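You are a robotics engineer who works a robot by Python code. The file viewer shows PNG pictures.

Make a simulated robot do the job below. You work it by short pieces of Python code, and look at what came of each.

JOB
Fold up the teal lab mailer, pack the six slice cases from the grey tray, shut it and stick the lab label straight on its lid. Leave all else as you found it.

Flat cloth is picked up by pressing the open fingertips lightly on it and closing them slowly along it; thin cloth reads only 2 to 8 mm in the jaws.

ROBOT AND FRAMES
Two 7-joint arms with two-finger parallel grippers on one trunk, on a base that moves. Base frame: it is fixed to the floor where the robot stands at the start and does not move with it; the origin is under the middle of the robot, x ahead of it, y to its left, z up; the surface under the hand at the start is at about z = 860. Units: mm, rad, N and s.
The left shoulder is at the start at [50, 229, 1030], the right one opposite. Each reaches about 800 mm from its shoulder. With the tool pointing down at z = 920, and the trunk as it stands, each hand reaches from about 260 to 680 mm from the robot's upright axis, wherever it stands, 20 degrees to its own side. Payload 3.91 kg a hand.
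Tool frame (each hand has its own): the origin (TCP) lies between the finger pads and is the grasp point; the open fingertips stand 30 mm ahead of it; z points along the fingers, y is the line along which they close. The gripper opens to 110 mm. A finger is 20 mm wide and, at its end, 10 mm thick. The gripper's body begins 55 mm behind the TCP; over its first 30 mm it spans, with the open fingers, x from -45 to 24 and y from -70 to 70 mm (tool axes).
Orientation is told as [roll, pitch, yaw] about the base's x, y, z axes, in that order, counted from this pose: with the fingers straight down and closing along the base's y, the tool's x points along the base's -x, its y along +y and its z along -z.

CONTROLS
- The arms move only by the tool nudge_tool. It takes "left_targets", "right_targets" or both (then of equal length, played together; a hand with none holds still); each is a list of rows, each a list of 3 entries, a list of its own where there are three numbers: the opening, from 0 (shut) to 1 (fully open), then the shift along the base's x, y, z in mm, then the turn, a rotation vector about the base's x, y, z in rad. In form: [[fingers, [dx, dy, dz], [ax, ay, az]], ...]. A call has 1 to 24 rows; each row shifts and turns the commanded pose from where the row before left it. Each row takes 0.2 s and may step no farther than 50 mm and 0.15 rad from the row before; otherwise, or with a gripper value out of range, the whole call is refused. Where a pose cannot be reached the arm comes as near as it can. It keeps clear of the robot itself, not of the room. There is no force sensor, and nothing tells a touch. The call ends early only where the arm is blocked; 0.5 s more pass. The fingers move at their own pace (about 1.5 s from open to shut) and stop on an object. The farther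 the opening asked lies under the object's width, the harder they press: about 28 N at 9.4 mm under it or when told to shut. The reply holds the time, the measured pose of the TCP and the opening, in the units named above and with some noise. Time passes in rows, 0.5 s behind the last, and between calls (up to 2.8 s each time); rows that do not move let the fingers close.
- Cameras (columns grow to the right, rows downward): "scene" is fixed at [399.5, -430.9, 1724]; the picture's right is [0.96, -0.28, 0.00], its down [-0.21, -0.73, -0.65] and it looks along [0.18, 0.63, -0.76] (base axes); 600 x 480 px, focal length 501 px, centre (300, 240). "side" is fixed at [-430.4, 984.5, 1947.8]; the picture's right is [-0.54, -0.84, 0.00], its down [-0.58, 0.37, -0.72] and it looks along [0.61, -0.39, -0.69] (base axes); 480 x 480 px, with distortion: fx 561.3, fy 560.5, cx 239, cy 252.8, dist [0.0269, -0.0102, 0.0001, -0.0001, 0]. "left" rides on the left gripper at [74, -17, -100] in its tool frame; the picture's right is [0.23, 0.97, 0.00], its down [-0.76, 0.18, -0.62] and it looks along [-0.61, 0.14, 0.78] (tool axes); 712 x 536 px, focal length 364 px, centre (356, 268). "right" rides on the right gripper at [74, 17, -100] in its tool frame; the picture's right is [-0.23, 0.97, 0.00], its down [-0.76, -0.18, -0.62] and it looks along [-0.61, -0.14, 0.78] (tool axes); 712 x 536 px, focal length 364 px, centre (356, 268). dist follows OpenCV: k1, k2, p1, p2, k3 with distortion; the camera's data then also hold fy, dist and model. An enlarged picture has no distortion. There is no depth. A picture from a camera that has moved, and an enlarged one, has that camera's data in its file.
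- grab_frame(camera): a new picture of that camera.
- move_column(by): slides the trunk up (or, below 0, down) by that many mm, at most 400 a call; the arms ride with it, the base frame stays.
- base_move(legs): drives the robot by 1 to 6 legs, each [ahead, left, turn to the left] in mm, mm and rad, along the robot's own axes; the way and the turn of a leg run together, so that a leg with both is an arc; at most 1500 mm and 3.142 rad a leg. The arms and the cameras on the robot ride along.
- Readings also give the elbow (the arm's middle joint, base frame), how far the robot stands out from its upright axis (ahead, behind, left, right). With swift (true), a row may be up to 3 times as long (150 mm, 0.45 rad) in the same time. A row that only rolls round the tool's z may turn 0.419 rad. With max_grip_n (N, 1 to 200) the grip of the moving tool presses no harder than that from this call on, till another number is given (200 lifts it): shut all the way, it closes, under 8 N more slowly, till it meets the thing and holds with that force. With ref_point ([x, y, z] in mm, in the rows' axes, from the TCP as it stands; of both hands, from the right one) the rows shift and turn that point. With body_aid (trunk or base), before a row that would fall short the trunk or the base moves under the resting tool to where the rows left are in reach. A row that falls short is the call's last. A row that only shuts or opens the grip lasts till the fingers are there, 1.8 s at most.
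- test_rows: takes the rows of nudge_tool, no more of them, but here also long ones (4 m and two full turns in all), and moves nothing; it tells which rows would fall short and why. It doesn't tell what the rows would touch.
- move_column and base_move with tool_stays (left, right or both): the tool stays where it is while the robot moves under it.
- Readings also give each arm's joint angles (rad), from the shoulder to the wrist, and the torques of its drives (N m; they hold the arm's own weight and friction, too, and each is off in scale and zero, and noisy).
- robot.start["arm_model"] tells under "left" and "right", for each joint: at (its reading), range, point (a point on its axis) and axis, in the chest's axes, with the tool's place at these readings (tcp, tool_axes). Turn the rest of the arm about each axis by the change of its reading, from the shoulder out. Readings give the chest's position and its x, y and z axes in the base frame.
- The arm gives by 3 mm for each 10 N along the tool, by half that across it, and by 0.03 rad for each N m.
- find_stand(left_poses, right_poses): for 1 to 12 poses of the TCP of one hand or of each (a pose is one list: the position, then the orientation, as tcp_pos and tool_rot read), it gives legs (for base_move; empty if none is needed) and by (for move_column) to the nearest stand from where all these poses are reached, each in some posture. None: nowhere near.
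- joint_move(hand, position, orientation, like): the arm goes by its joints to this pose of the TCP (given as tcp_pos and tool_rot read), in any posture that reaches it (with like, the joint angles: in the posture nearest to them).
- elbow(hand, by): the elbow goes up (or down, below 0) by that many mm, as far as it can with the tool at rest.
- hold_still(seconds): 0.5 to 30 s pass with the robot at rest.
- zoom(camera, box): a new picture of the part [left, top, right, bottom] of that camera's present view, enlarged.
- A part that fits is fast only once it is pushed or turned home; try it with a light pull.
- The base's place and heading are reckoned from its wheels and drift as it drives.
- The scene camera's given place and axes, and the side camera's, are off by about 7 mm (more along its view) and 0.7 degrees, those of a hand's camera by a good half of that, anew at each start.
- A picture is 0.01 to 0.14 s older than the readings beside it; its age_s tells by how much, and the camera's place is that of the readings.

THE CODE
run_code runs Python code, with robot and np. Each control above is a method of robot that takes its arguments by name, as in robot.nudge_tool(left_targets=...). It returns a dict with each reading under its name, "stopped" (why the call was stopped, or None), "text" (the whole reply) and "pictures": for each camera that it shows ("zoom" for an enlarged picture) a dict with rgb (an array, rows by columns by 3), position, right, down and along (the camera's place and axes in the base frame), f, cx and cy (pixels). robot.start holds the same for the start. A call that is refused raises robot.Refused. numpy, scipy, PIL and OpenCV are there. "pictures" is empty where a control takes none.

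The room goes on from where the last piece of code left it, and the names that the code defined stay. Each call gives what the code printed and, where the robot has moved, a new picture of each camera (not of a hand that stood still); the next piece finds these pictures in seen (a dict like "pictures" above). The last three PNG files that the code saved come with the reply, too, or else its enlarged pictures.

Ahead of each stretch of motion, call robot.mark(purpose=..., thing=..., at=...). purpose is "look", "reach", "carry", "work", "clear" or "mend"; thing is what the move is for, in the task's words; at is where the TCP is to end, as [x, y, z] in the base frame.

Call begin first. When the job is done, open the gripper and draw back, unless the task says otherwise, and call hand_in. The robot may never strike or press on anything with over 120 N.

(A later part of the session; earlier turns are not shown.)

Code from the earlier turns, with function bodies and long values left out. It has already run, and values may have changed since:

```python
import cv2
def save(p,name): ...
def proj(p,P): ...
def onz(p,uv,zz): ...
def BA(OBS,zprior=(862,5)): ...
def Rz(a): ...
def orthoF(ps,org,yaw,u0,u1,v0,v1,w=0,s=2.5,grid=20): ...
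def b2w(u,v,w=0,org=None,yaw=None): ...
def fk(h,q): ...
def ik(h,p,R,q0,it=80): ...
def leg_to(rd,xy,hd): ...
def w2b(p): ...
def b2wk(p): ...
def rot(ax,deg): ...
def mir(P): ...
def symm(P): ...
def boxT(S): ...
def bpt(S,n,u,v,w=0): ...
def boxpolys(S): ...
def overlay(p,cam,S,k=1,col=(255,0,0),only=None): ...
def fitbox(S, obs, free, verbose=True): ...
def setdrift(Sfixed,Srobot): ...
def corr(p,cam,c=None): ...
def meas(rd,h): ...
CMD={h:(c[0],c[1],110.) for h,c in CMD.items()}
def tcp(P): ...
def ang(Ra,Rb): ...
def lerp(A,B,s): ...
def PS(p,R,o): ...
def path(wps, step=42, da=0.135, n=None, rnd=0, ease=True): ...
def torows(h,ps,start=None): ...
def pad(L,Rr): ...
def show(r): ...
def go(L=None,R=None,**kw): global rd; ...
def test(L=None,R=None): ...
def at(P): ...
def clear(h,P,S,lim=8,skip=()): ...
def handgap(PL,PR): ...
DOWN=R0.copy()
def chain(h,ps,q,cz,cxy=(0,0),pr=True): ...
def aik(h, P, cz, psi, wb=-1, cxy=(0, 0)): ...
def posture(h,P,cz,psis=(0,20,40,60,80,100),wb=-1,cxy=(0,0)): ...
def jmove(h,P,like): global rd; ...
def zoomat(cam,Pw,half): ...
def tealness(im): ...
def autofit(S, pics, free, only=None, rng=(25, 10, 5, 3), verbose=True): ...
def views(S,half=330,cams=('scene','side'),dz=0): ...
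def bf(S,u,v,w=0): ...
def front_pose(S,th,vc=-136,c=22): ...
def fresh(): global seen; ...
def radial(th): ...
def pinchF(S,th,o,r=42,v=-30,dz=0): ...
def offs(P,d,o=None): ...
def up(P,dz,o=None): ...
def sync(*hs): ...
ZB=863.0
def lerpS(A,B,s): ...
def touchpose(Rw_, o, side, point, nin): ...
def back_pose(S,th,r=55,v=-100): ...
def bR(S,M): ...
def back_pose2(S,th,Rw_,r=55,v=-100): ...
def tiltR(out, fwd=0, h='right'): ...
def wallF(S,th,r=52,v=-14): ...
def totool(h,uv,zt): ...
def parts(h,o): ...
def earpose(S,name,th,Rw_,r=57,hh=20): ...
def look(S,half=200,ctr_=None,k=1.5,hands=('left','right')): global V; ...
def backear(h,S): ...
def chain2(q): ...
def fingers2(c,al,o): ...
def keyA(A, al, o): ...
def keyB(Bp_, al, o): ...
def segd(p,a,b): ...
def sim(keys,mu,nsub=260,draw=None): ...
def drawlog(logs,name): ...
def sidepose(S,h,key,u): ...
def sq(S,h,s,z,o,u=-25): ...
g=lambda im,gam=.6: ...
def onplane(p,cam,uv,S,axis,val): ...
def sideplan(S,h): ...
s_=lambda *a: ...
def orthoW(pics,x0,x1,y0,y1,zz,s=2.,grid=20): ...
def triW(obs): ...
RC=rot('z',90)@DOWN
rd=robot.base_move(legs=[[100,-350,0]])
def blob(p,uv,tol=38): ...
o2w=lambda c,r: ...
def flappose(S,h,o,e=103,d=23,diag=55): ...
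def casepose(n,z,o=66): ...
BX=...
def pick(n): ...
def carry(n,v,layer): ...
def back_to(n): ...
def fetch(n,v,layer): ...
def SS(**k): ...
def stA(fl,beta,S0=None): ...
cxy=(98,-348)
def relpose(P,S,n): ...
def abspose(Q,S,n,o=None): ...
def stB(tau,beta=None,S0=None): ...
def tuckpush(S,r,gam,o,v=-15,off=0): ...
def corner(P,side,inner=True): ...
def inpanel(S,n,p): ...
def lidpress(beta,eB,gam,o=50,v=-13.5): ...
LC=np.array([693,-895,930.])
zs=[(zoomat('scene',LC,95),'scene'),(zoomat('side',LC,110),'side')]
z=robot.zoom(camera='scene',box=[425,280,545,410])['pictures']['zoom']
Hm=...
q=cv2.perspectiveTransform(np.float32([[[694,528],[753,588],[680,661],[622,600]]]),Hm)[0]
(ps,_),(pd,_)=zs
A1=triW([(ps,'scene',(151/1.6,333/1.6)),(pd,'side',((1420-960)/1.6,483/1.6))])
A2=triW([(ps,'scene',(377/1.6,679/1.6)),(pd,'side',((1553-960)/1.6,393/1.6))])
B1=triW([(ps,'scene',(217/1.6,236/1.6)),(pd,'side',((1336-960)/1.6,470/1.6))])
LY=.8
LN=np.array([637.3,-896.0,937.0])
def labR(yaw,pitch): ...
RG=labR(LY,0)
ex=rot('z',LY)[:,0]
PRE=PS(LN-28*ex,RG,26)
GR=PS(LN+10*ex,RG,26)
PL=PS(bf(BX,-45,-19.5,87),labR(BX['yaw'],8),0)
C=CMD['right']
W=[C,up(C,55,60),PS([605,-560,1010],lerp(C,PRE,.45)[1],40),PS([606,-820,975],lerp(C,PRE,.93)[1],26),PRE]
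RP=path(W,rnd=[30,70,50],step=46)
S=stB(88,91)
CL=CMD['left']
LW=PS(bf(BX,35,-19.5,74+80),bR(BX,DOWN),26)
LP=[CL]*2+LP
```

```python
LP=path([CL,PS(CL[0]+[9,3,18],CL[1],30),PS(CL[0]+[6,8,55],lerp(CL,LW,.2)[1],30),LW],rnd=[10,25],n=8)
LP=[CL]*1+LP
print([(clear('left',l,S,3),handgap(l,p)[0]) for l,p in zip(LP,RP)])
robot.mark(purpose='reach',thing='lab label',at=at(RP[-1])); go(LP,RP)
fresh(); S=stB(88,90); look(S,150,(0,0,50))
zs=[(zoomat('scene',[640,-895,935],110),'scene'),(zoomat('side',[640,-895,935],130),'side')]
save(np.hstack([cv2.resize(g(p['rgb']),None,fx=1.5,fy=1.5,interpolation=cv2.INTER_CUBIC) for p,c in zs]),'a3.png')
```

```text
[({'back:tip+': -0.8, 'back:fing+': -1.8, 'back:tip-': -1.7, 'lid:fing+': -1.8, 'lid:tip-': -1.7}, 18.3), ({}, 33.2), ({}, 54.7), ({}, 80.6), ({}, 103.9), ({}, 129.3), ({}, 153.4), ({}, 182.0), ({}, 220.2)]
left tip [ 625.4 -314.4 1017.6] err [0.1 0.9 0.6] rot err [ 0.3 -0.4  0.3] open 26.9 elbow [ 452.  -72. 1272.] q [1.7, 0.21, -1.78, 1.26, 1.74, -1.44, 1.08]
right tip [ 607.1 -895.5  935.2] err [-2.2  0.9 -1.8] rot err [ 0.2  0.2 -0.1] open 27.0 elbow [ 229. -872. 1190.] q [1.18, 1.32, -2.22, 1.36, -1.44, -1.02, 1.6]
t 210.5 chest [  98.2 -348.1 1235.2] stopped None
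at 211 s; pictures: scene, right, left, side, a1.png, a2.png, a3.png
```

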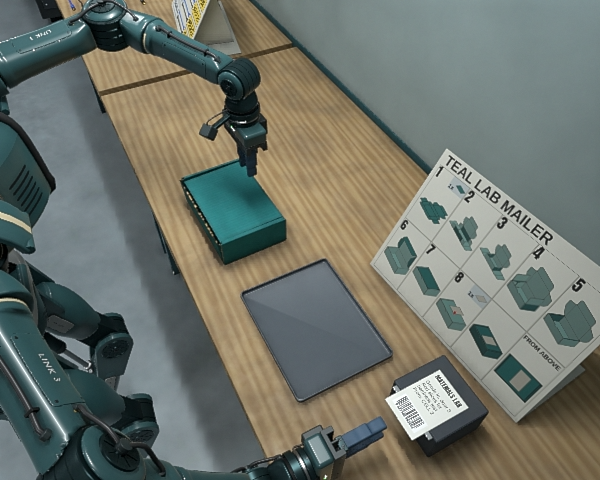

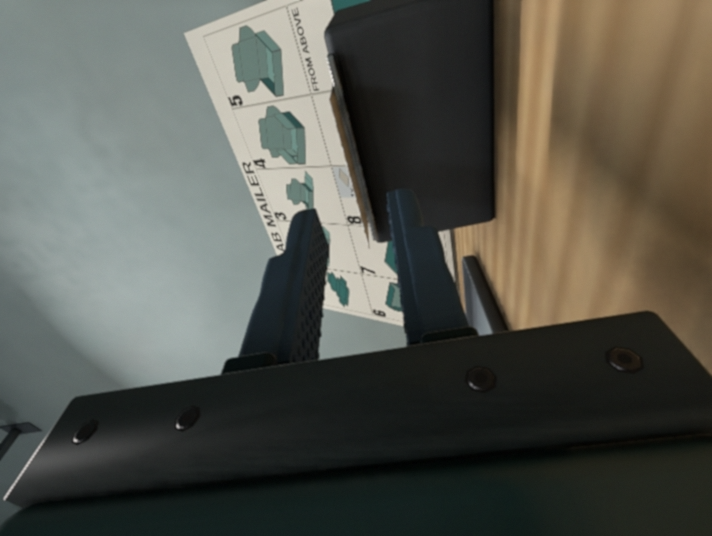

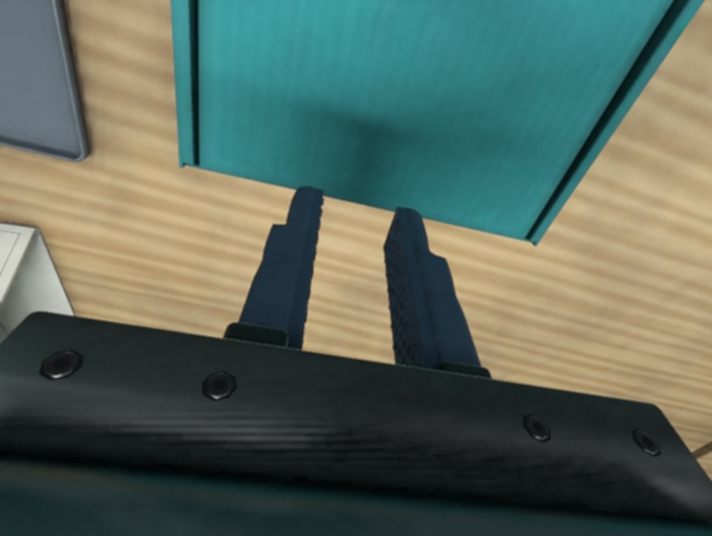

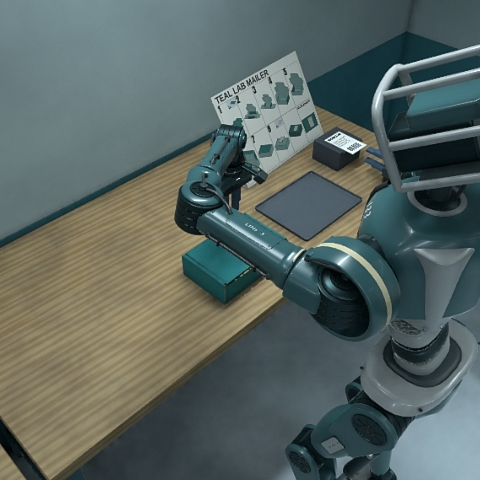

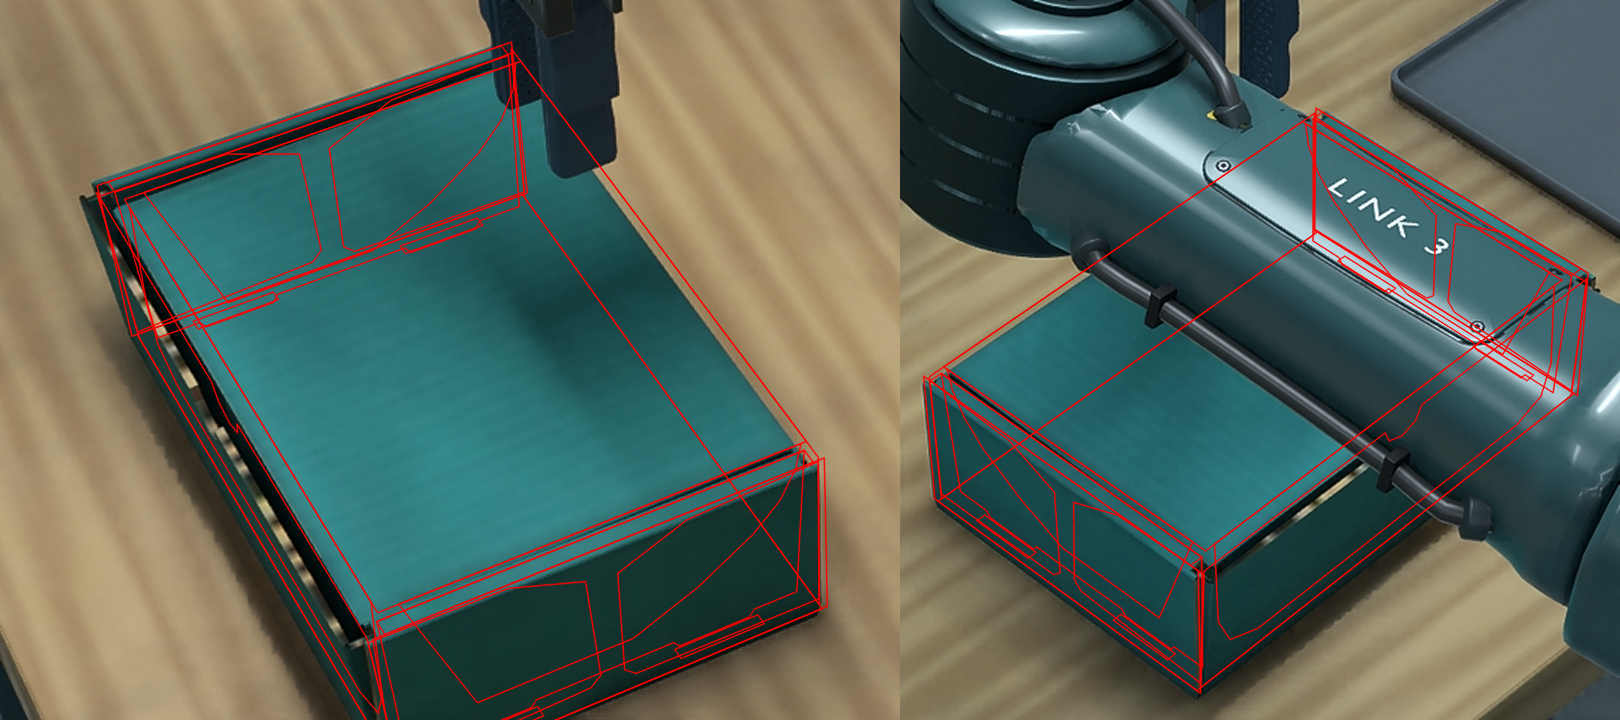

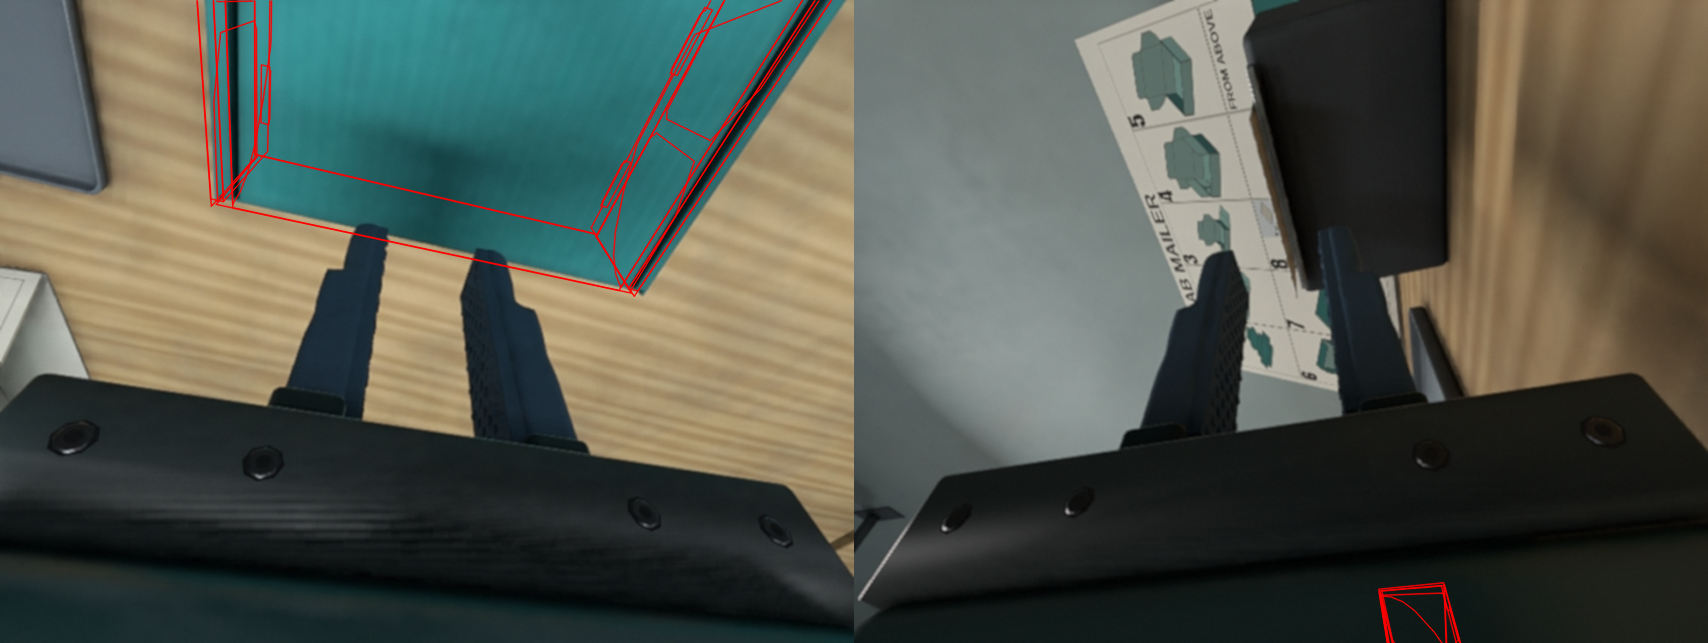

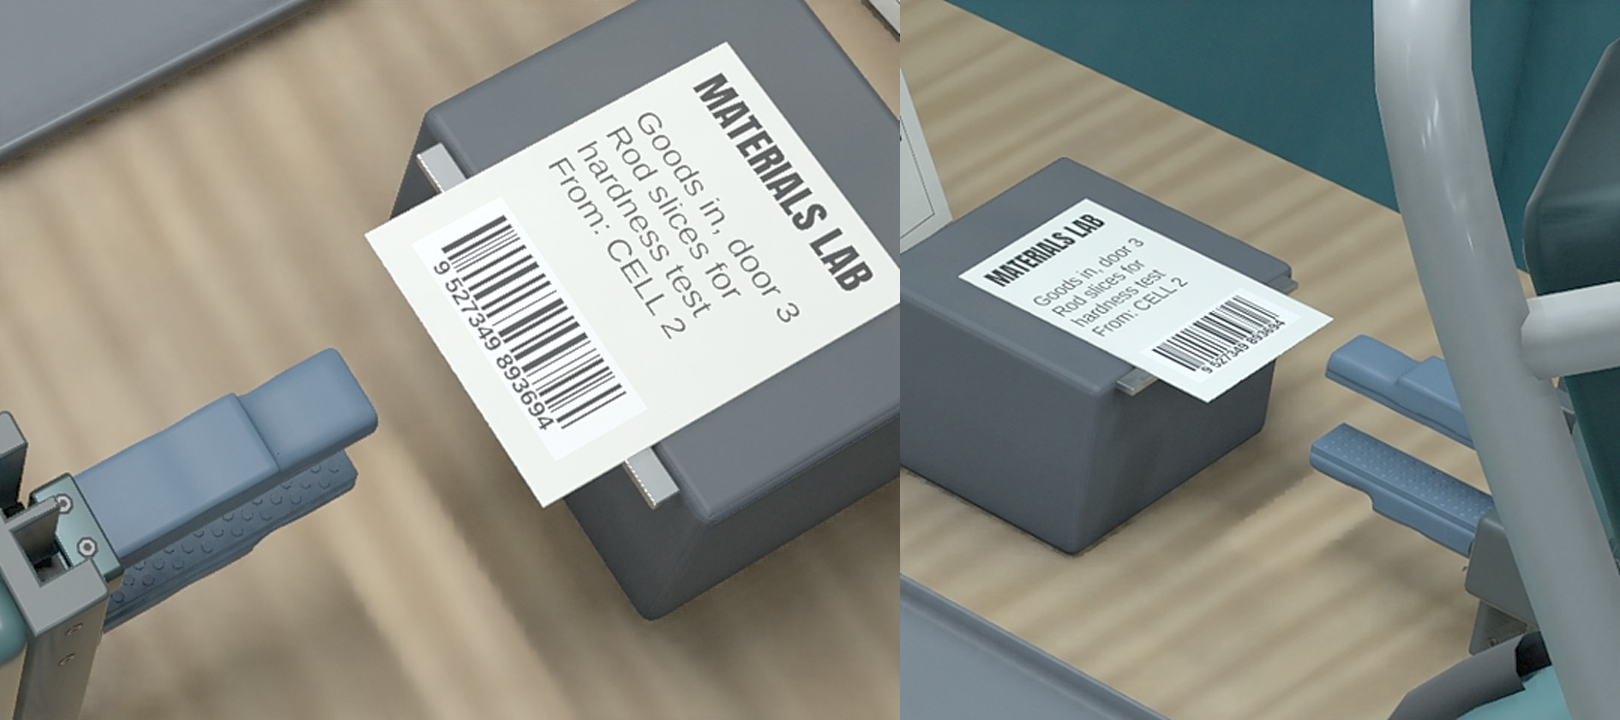

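```python
def drawW(p,cam,polys,k=1.5,gm=True):
    im=cv2.resize(g(p['rgb']) if gm else p['rgb'],None,fx=k,fy=k,interpolation=cv2.INTER_CUBIC).copy(); c=corr(p,cam)
    for Pq,col in polys:
        uv=proj(c,w2b(np.array(Pq,float)))*k-.5
        cv2.polylines(im,[np.round(uv*16).astype(np.int32)],True,col,1,cv2.LINE_AA,4)
    return im
def labpoly(N,R): return [N+R@np.array(c,float) for c in[(0,38,0),(113.2,38,0),(113.2,-38,0),(0,-38,0)]]
def fingers(P): return [([P[0]+P[1]@np.array([a,s*(P[2]/2+b),0]) for a,b in[(-10,0),(10,0),(10,10),(-10,10)]],(0,160,0)) for s in(1,-1)]
M=meas(rd,'right'); pol=[(labpoly(LN,rot('z',LY)),(255,0,0))]+fingers(M)
save(np.hstack([drawW(p,c,pol) for p,c in zs]),'a1.png')
zr=robot.zoom(camera='right',box=[270,30,470,270])['pictures']['zoom']
save(drawW(zr,'right',pol,1.4),'a2.png')
(ps,_),(pd,_)=zs
for a,b in[((365,235),(1203,403)),((543,507),(1334,319)),((726,42),(959,274))]: print(triW([(ps,'scene',np.array(a)/1.5),(pd,'side',(np.array(b)-[900,0])/1.5)]))
```

```text
(array([ 637.7, -857.9,  935.7]), array([0.1, 0.1]))
(array([ 637.6, -933.9,  937.1]), array([0.6, 0.6]))
(array([ 749.8, -856.8,  937.9]), array([0.2, 0.2]))
at 211 s; pictures: a1.png, a2.png
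```

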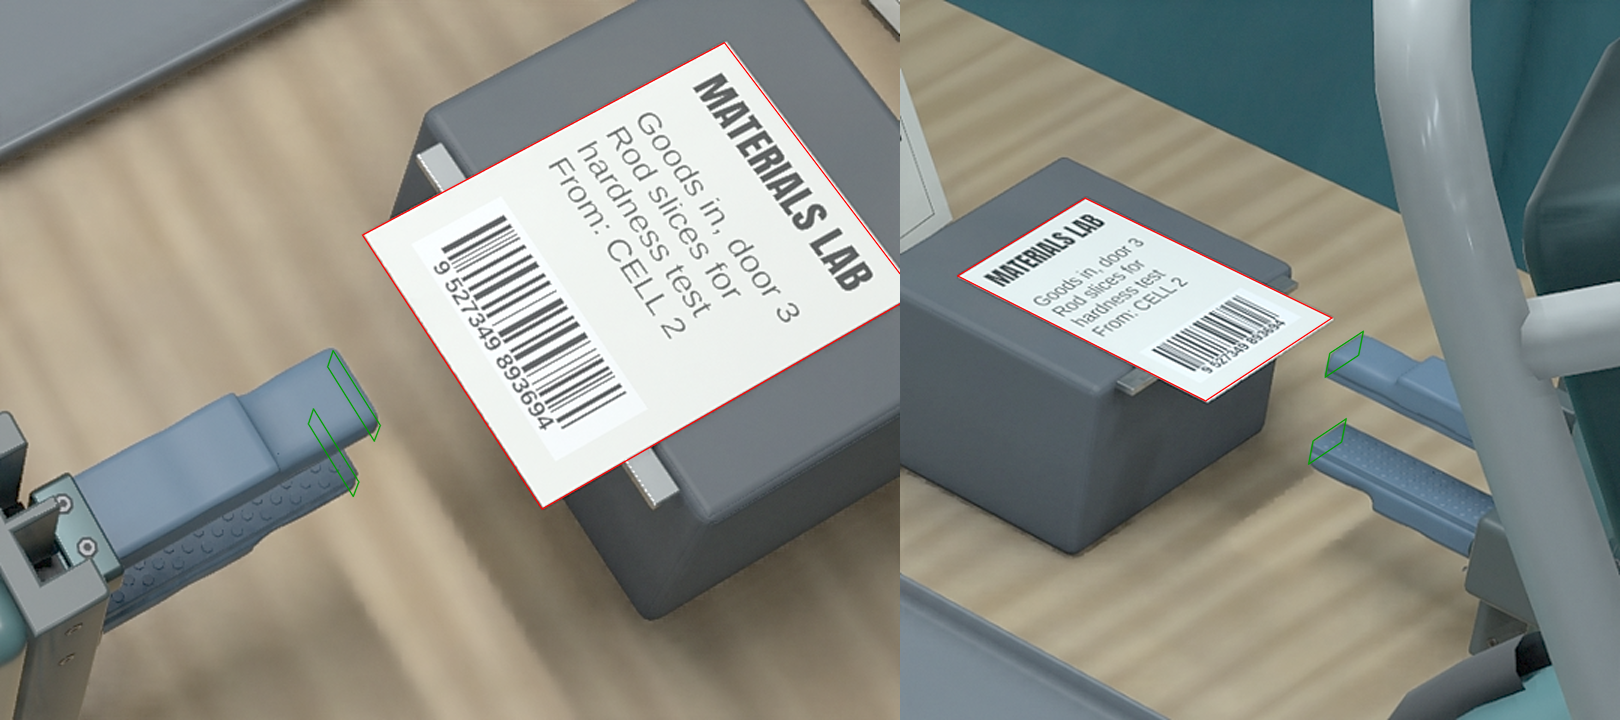

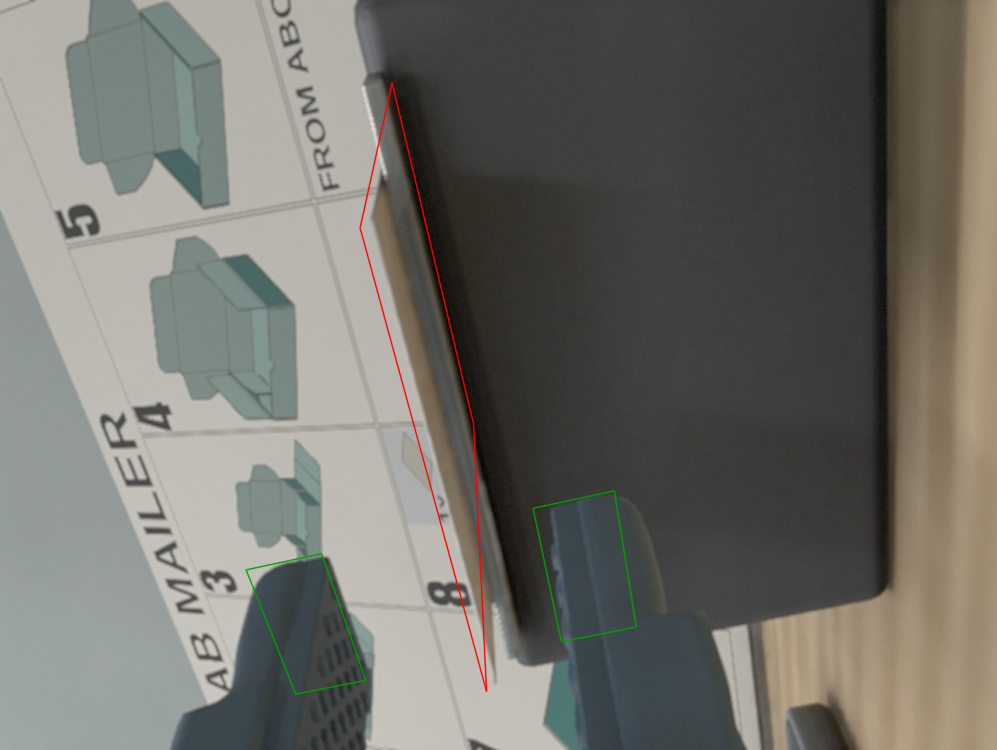

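```python
LN=np.array([637.5,-896.0,936.6]); LY=.7; RG=labR(LY,0); ex=rot('z',LY)[:,0]
sync('right')
GR=PS(LN+12.5*ex,RG,16)
RP=path([CMD['right'],GR],n=3)+[offs(GR,[0,0,0],0)]
robot.mark(purpose='reach',thing='lab label',at=at(GR)); go(None,RP)
def labviews(c=(660,-895,940),h=110,fn='a1.png',pol=()):
    global zs
    zs=[(zoomat('scene',list(c),h),'scene'),(zoomat('side',list(c),h*1.1),'side')]
    save(np.hstack([drawW(p,cm,pol) for p,cm in zs]),fn)
labviews()
```

```text
left tip [ 625.4 -314.4 1017.6] err [0.1 0.9 0.6] rot err [ 0.3 -0.4  0.3] open 26.9 elbow [ 450.  -73. 1269.] q [1.71, 0.21, -1.78, 1.26, 1.74, -1.45, 1.08]
right tip [ 651.6 -895.2  935.4] err [ 1.6  0.6 -1.2] rot err [ 0.1 -0.2  0.1] open 0.0 elbow [ 253. -859. 1178.] q [1.16, 1.23, -2.14, 1.23, -1.44, -0.96, 1.65]
t 212.0 chest [  98.2 -348.7 1233.3] stopped None
at 212 s; pictures: scene, right, side, a1.png
```

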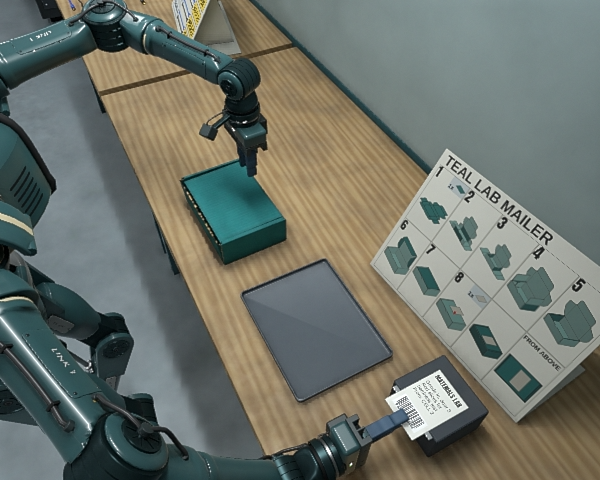

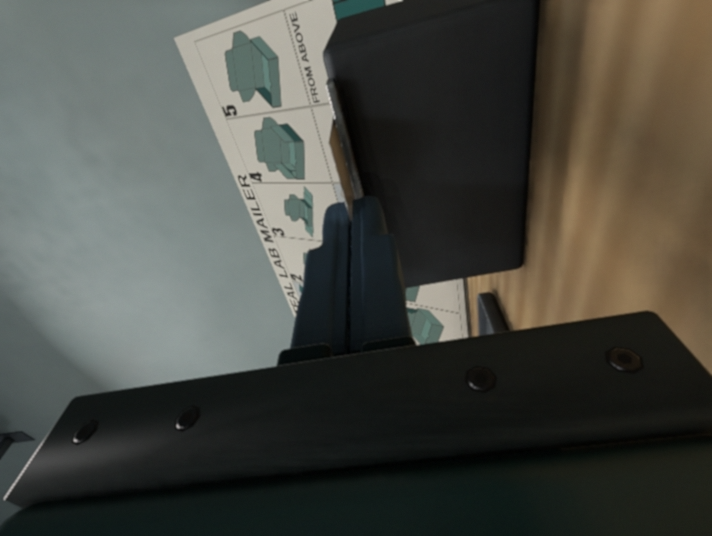

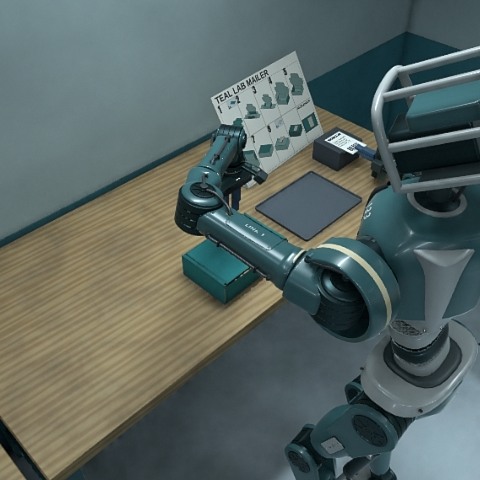

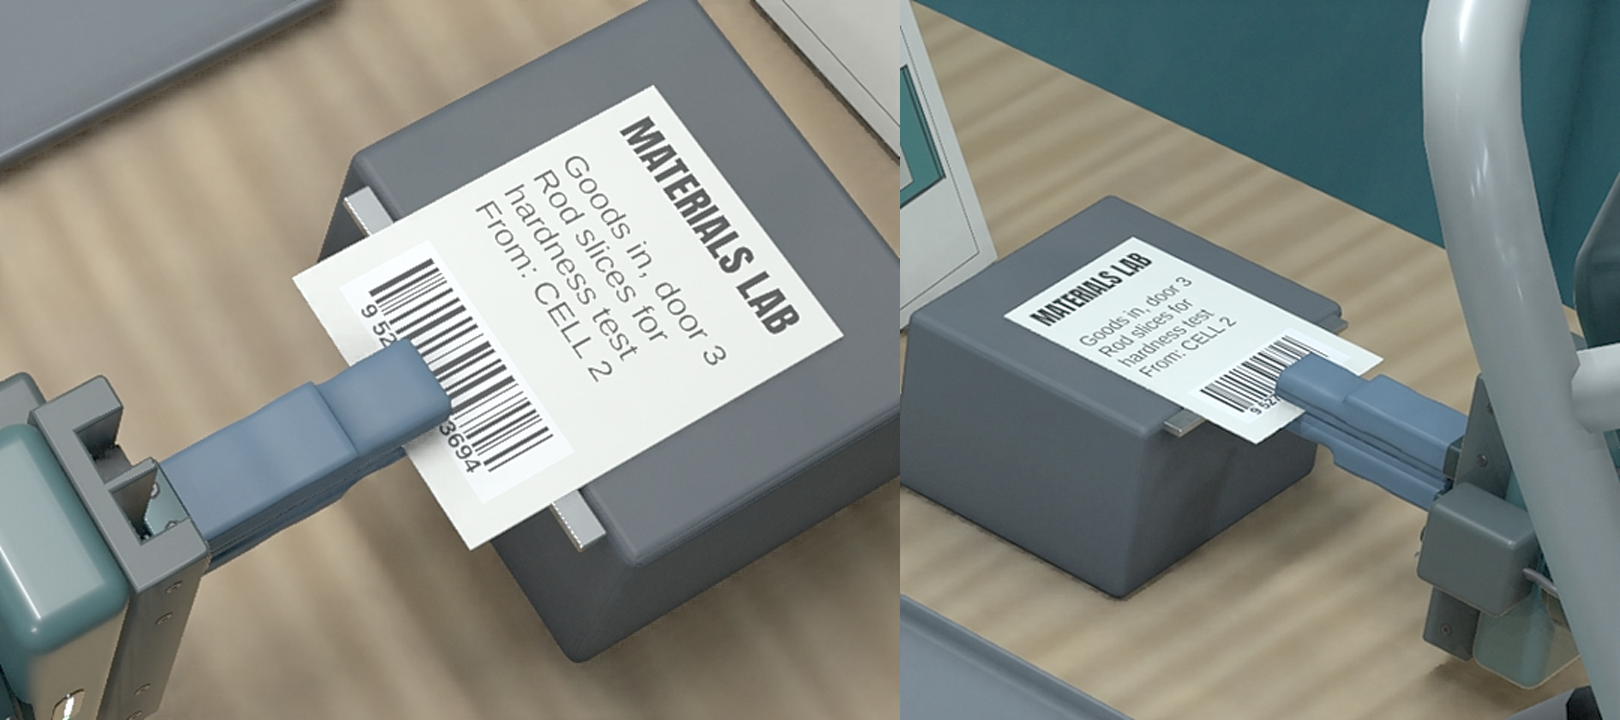

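```python
C=CMD['right']; piv=C[0]+99*ex; ey=rot('z',LY)[:,1]
def peel(th,pull): Q=rot(ey,th); return PS(piv+Q@(C[0]-piv)-pull*(Q@ex),Q@C[1],0)
RP=[peel(t,p) for t,p in[(1.5,.3),(4,.8),(7.5,1.4),(11,2),(14,2.5),(16,3)]]
print([p[0].round(1).tolist() for p in RP])
r=test(None,RP)
if 'every row' in r['text']:
    robot.mark(purpose='work',thing='lab label',at=at(RP[-1])); go(None,RP)
    labviews((680,-895,945))
```

```text
[[649.7, -895.9, 939.2], [649.4, -895.9, 943.6], [649.5, -895.9, 949.7], [649.9, -895.8, 955.9], [650.5, -895.8, 961.2], [651.0, -895.8, 964.7]]
6 rows: every row is in reach
left tip [ 625.3 -314.5 1017.6] err [-0.1  0.8  0.6] rot err [ 0.3 -0.4  0.3] open 26.9 elbow [ 450.  -73. 1269.] q [1.71, 0.21, -1.78, 1.26, 1.74, -1.45, 1.08]
right tip [ 652.1 -898.   963.4] err [ 1.1 -2.2 -1.3] rot err [0.1 0.1 0.2] open 0.0 elbow [ 209. -882. 1213.] q [1.4, 1.43, -2.09, 1.45, -1.54, -0.4, 1.6]
t 213.6 chest [  98.2 -348.7 1233.3] stopped None
at 214 s; pictures: scene, right, side, a1.png
```

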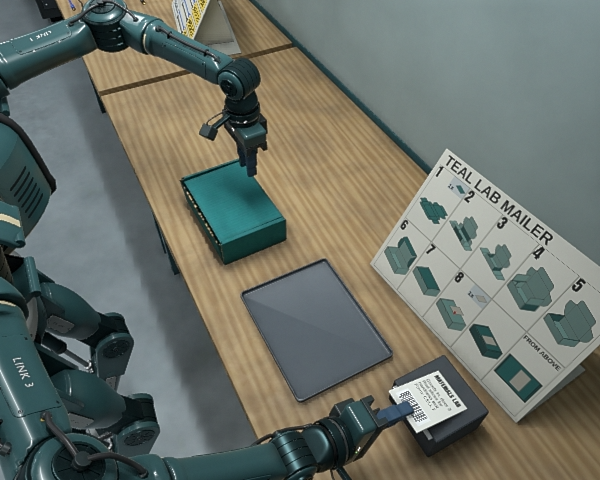

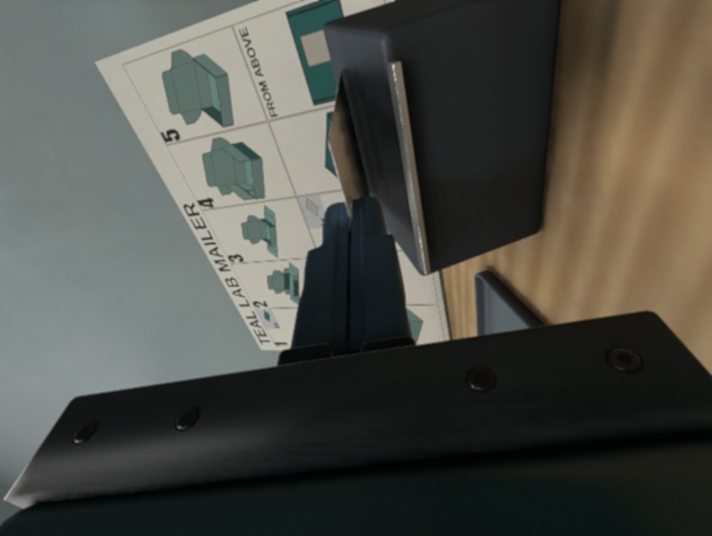

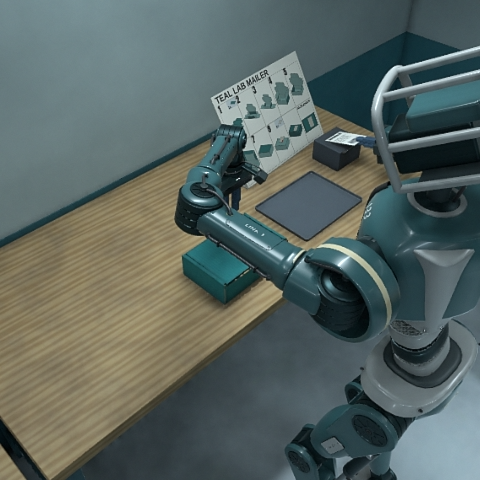

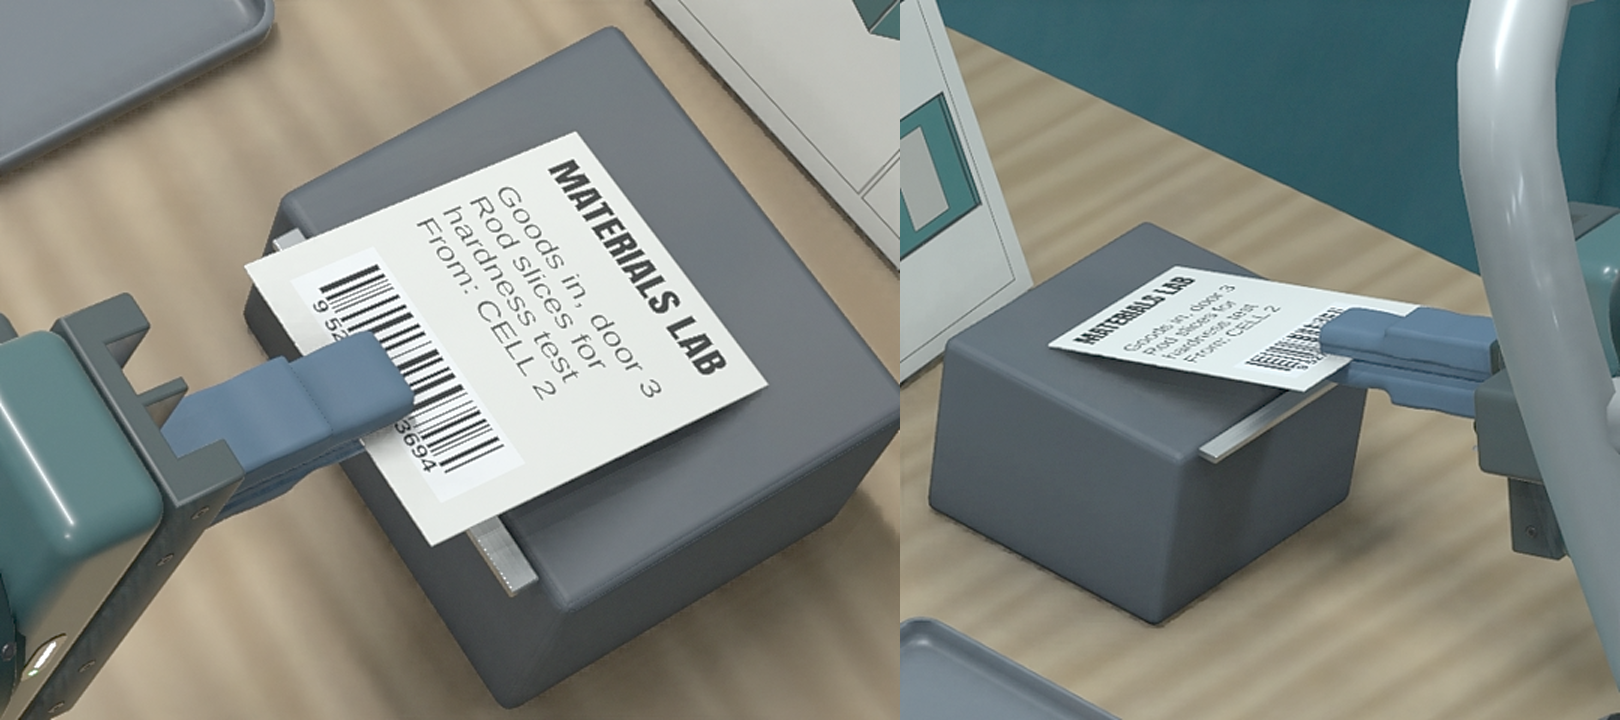

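```python
fresh()
S=stB(88,90); S.update(x=588,back=91,lid=89,front=85.5)
V=[(zoomat(c,bf(S,0,0,60),150),c) for c in('scene','side')]
HP=[(seen['left'],'left')]
S1=autofit(S,V,['x','y','yaw','back','front'],only=['lid','back','outL','outR','brL','brR','front'],rng=(5,3))
S2=autofit(S1,HP,['x','y','yaw'],only=['lid','back','outL','outR','brL','brR'],rng=(5,3))
save(np.hstack([cv2.resize(g(p['rgb']),None,fx=1.7,fy=1.7,interpolation=cv2.INTER_CUBIC) for p,c in V]),'a1.png')
save(orthoW([V[0]],490,690,-440,-160,936,s=3.),'a2.png')
save(orthoW(HP,490,690,-440,-160,936,s=3.),'a3.png')
```

```text
{'x': 590.85, 'y': -297.84, 'yaw': 2.39, 'back': 93.23, 'front': 85.5} n 117 med 0.28
{'x': 590.77, 'y': -292.87, 'yaw': 2.23} n 84 med 0.15
at 214 s; pictures: a1.png, a2.png, a3.png
```

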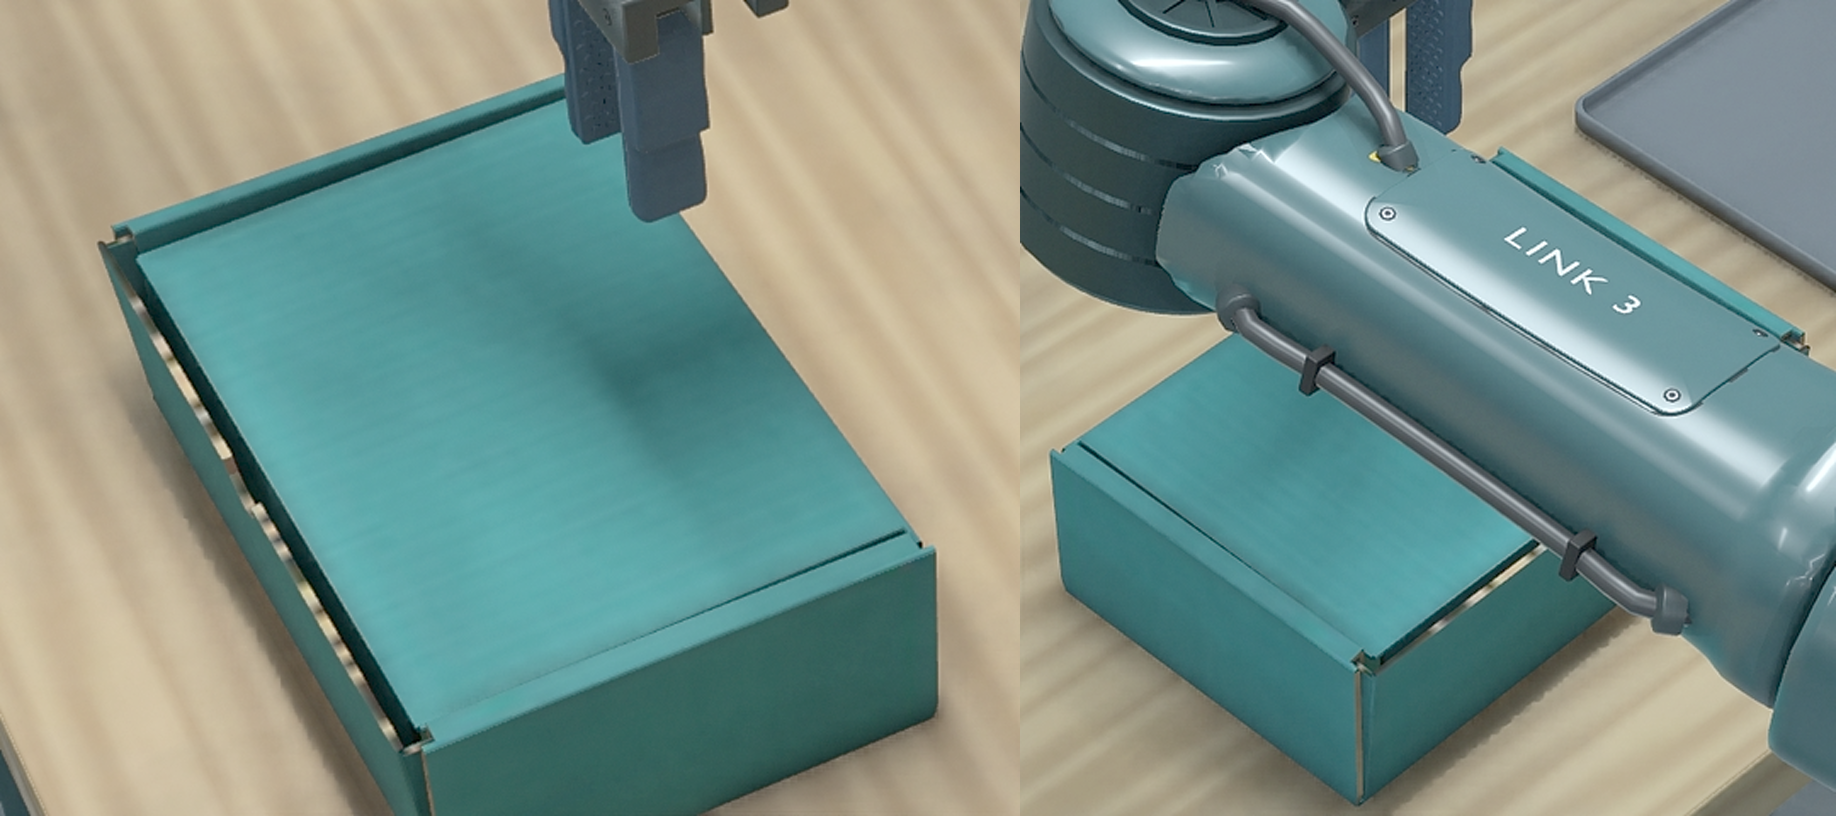

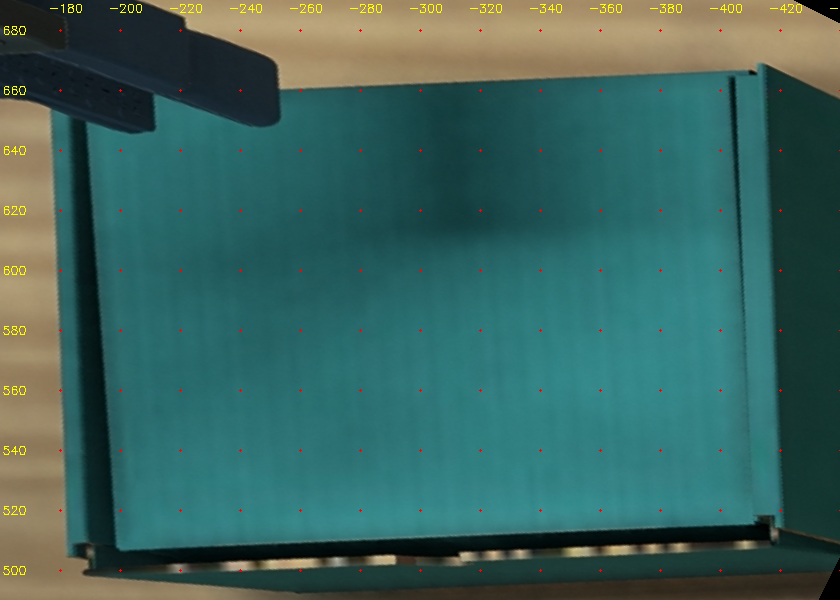

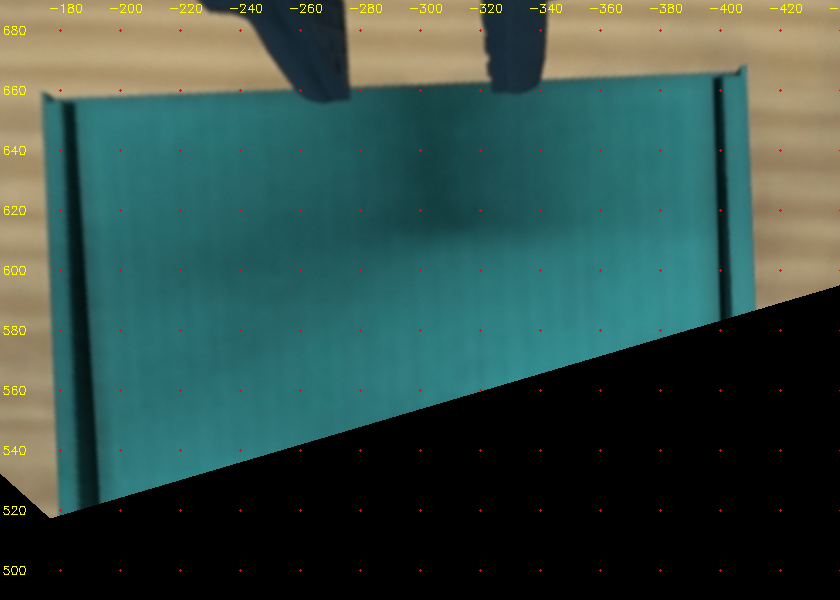

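```python
BX.update(x=589,y=-297,yaw=2.3,back=91.5,front=86,lid=89.9,tuck=88,z=ZB-.8)
TC=np.array([588.3,-316.5]); exB=rot('z',2.3)[:,0]
def labpose(z,pitch=8,dx=0,dy=0,dyaw=0,o=0):
    return PS([TC[0]-42.5*exB[0]+1+dx,TC[1]-42.5*exB[1]+dy,z],labR(2.3+dyaw,pitch),o)
C=CMD['right']; H=labpose(963)
W=[C,PS([644,-890,990],labR(LY,11),0),PS([590,-620,992],labR(1.5,8),0),PS([548,-370,978],H[1],0),H]
RP=path(W,rnd=[15,60,30],step=46)
for p in RP: print(p[0].round(),clear('right',p,BX,15),handgap(CMD['left'],p)[0],aik('right',p,1235,110,cxy=cxy)[0].round(2))
r=test(None,RP)
if 'every row' in r['text']:
    robot.mark(purpose='carry',thing='lab label',at=at(RP[-1])); go(None,RP)
    fresh(); labviews((585,-310,940),130)
    save(np.hstack([orthoW([zs[0]],490,690,-440,-200,950,s=3.),orthoW([(seen['left'],'left')],490,690,-440,-200,950,s=3.)]),'a2.png')
```

```text
[ 646. -890.  983.] {} 479.9 [ 1.64  1.45 -2.35  1.51 -1.45 -0.49  1.52]
[ 636. -850.  990.] {} 440.9 [ 1.81  1.46 -2.54  1.67 -1.24 -0.57  1.28]
[ 628. -808.  991.] {} 400.9 [ 1.82  1.45 -2.56  1.81 -1.06 -0.65  1.07]
[ 619. -765.  991.] {} 361.6 [ 1.74  1.42 -2.5   1.93 -0.94 -0.76  0.91]
[ 611. -723.  991.] {} 323.3 [ 1.62  1.37 -2.41  2.03 -0.84 -0.88  0.78]
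[ 602. -680.  992.] {} 286.4 [ 1.52  1.29 -2.33  2.12 -0.77 -1.02  0.69]
[ 594. -638.  991.] {} 251.5 [ 1.44  1.19 -2.28  2.18 -0.71 -1.16  0.61]
[ 586. -595.  990.] {} 218.3 [ 1.38  1.06 -2.24  2.22 -0.65 -1.32  0.55]
[ 579. -552.  988.] {} 186.6 [ 1.35  0.91 -2.23  2.23 -0.59 -1.47  0.51]
[ 571. -509.  986.] {} 153.6 [ 1.32  0.75 -2.21  2.22 -0.53 -1.6   0.49]
[ 564. -467.  983.] {} 125.9 [ 1.31  0.58 -2.2   2.19 -0.46 -1.72  0.48]
[ 557. -424.  981.] {} 98.7 [ 1.3   0.42 -2.18  2.14 -0.38 -1.82  0.48]
[ 550. -381.  978.] {} 78.4 [ 1.28  0.26 -2.17  2.07 -0.31 -1.89  0.48]
[ 547. -339.  969.] {} 77.6 [ 1.26  0.11 -2.15  1.95 -0.24 -1.91  0.5 ]
[ 547. -318.  963.] {} 80.3 [ 1.24  0.05 -2.15  1.88 -0.21 -1.91  0.51]
15 rows: every row is in reach
left tip [ 625.5 -314.4 1017.5] err [0.1 0.9 0.5] rot err [ 0.3 -0.4  0.3] open 26.9 elbow [ 454.  -74. 1272.] q [1.7, 0.21, -1.78, 1.26, 1.74, -1.44, 1.08]
right tip [ 549.9 -318.8  961.6] err [ 3.1 -0.6 -1.4] rot err [ 0.2 -0.1 -0.3] open 0.0 elbow [ 403. -610. 1066.] q [0.99, 0.17, -1.92, 1.86, -0.49, -1.8, 0.25]
t 217.0 chest [  97.8 -347.8 1240.3] stopped None
at 217 s; pictures: scene, right, side, a1.png, a2.png
```

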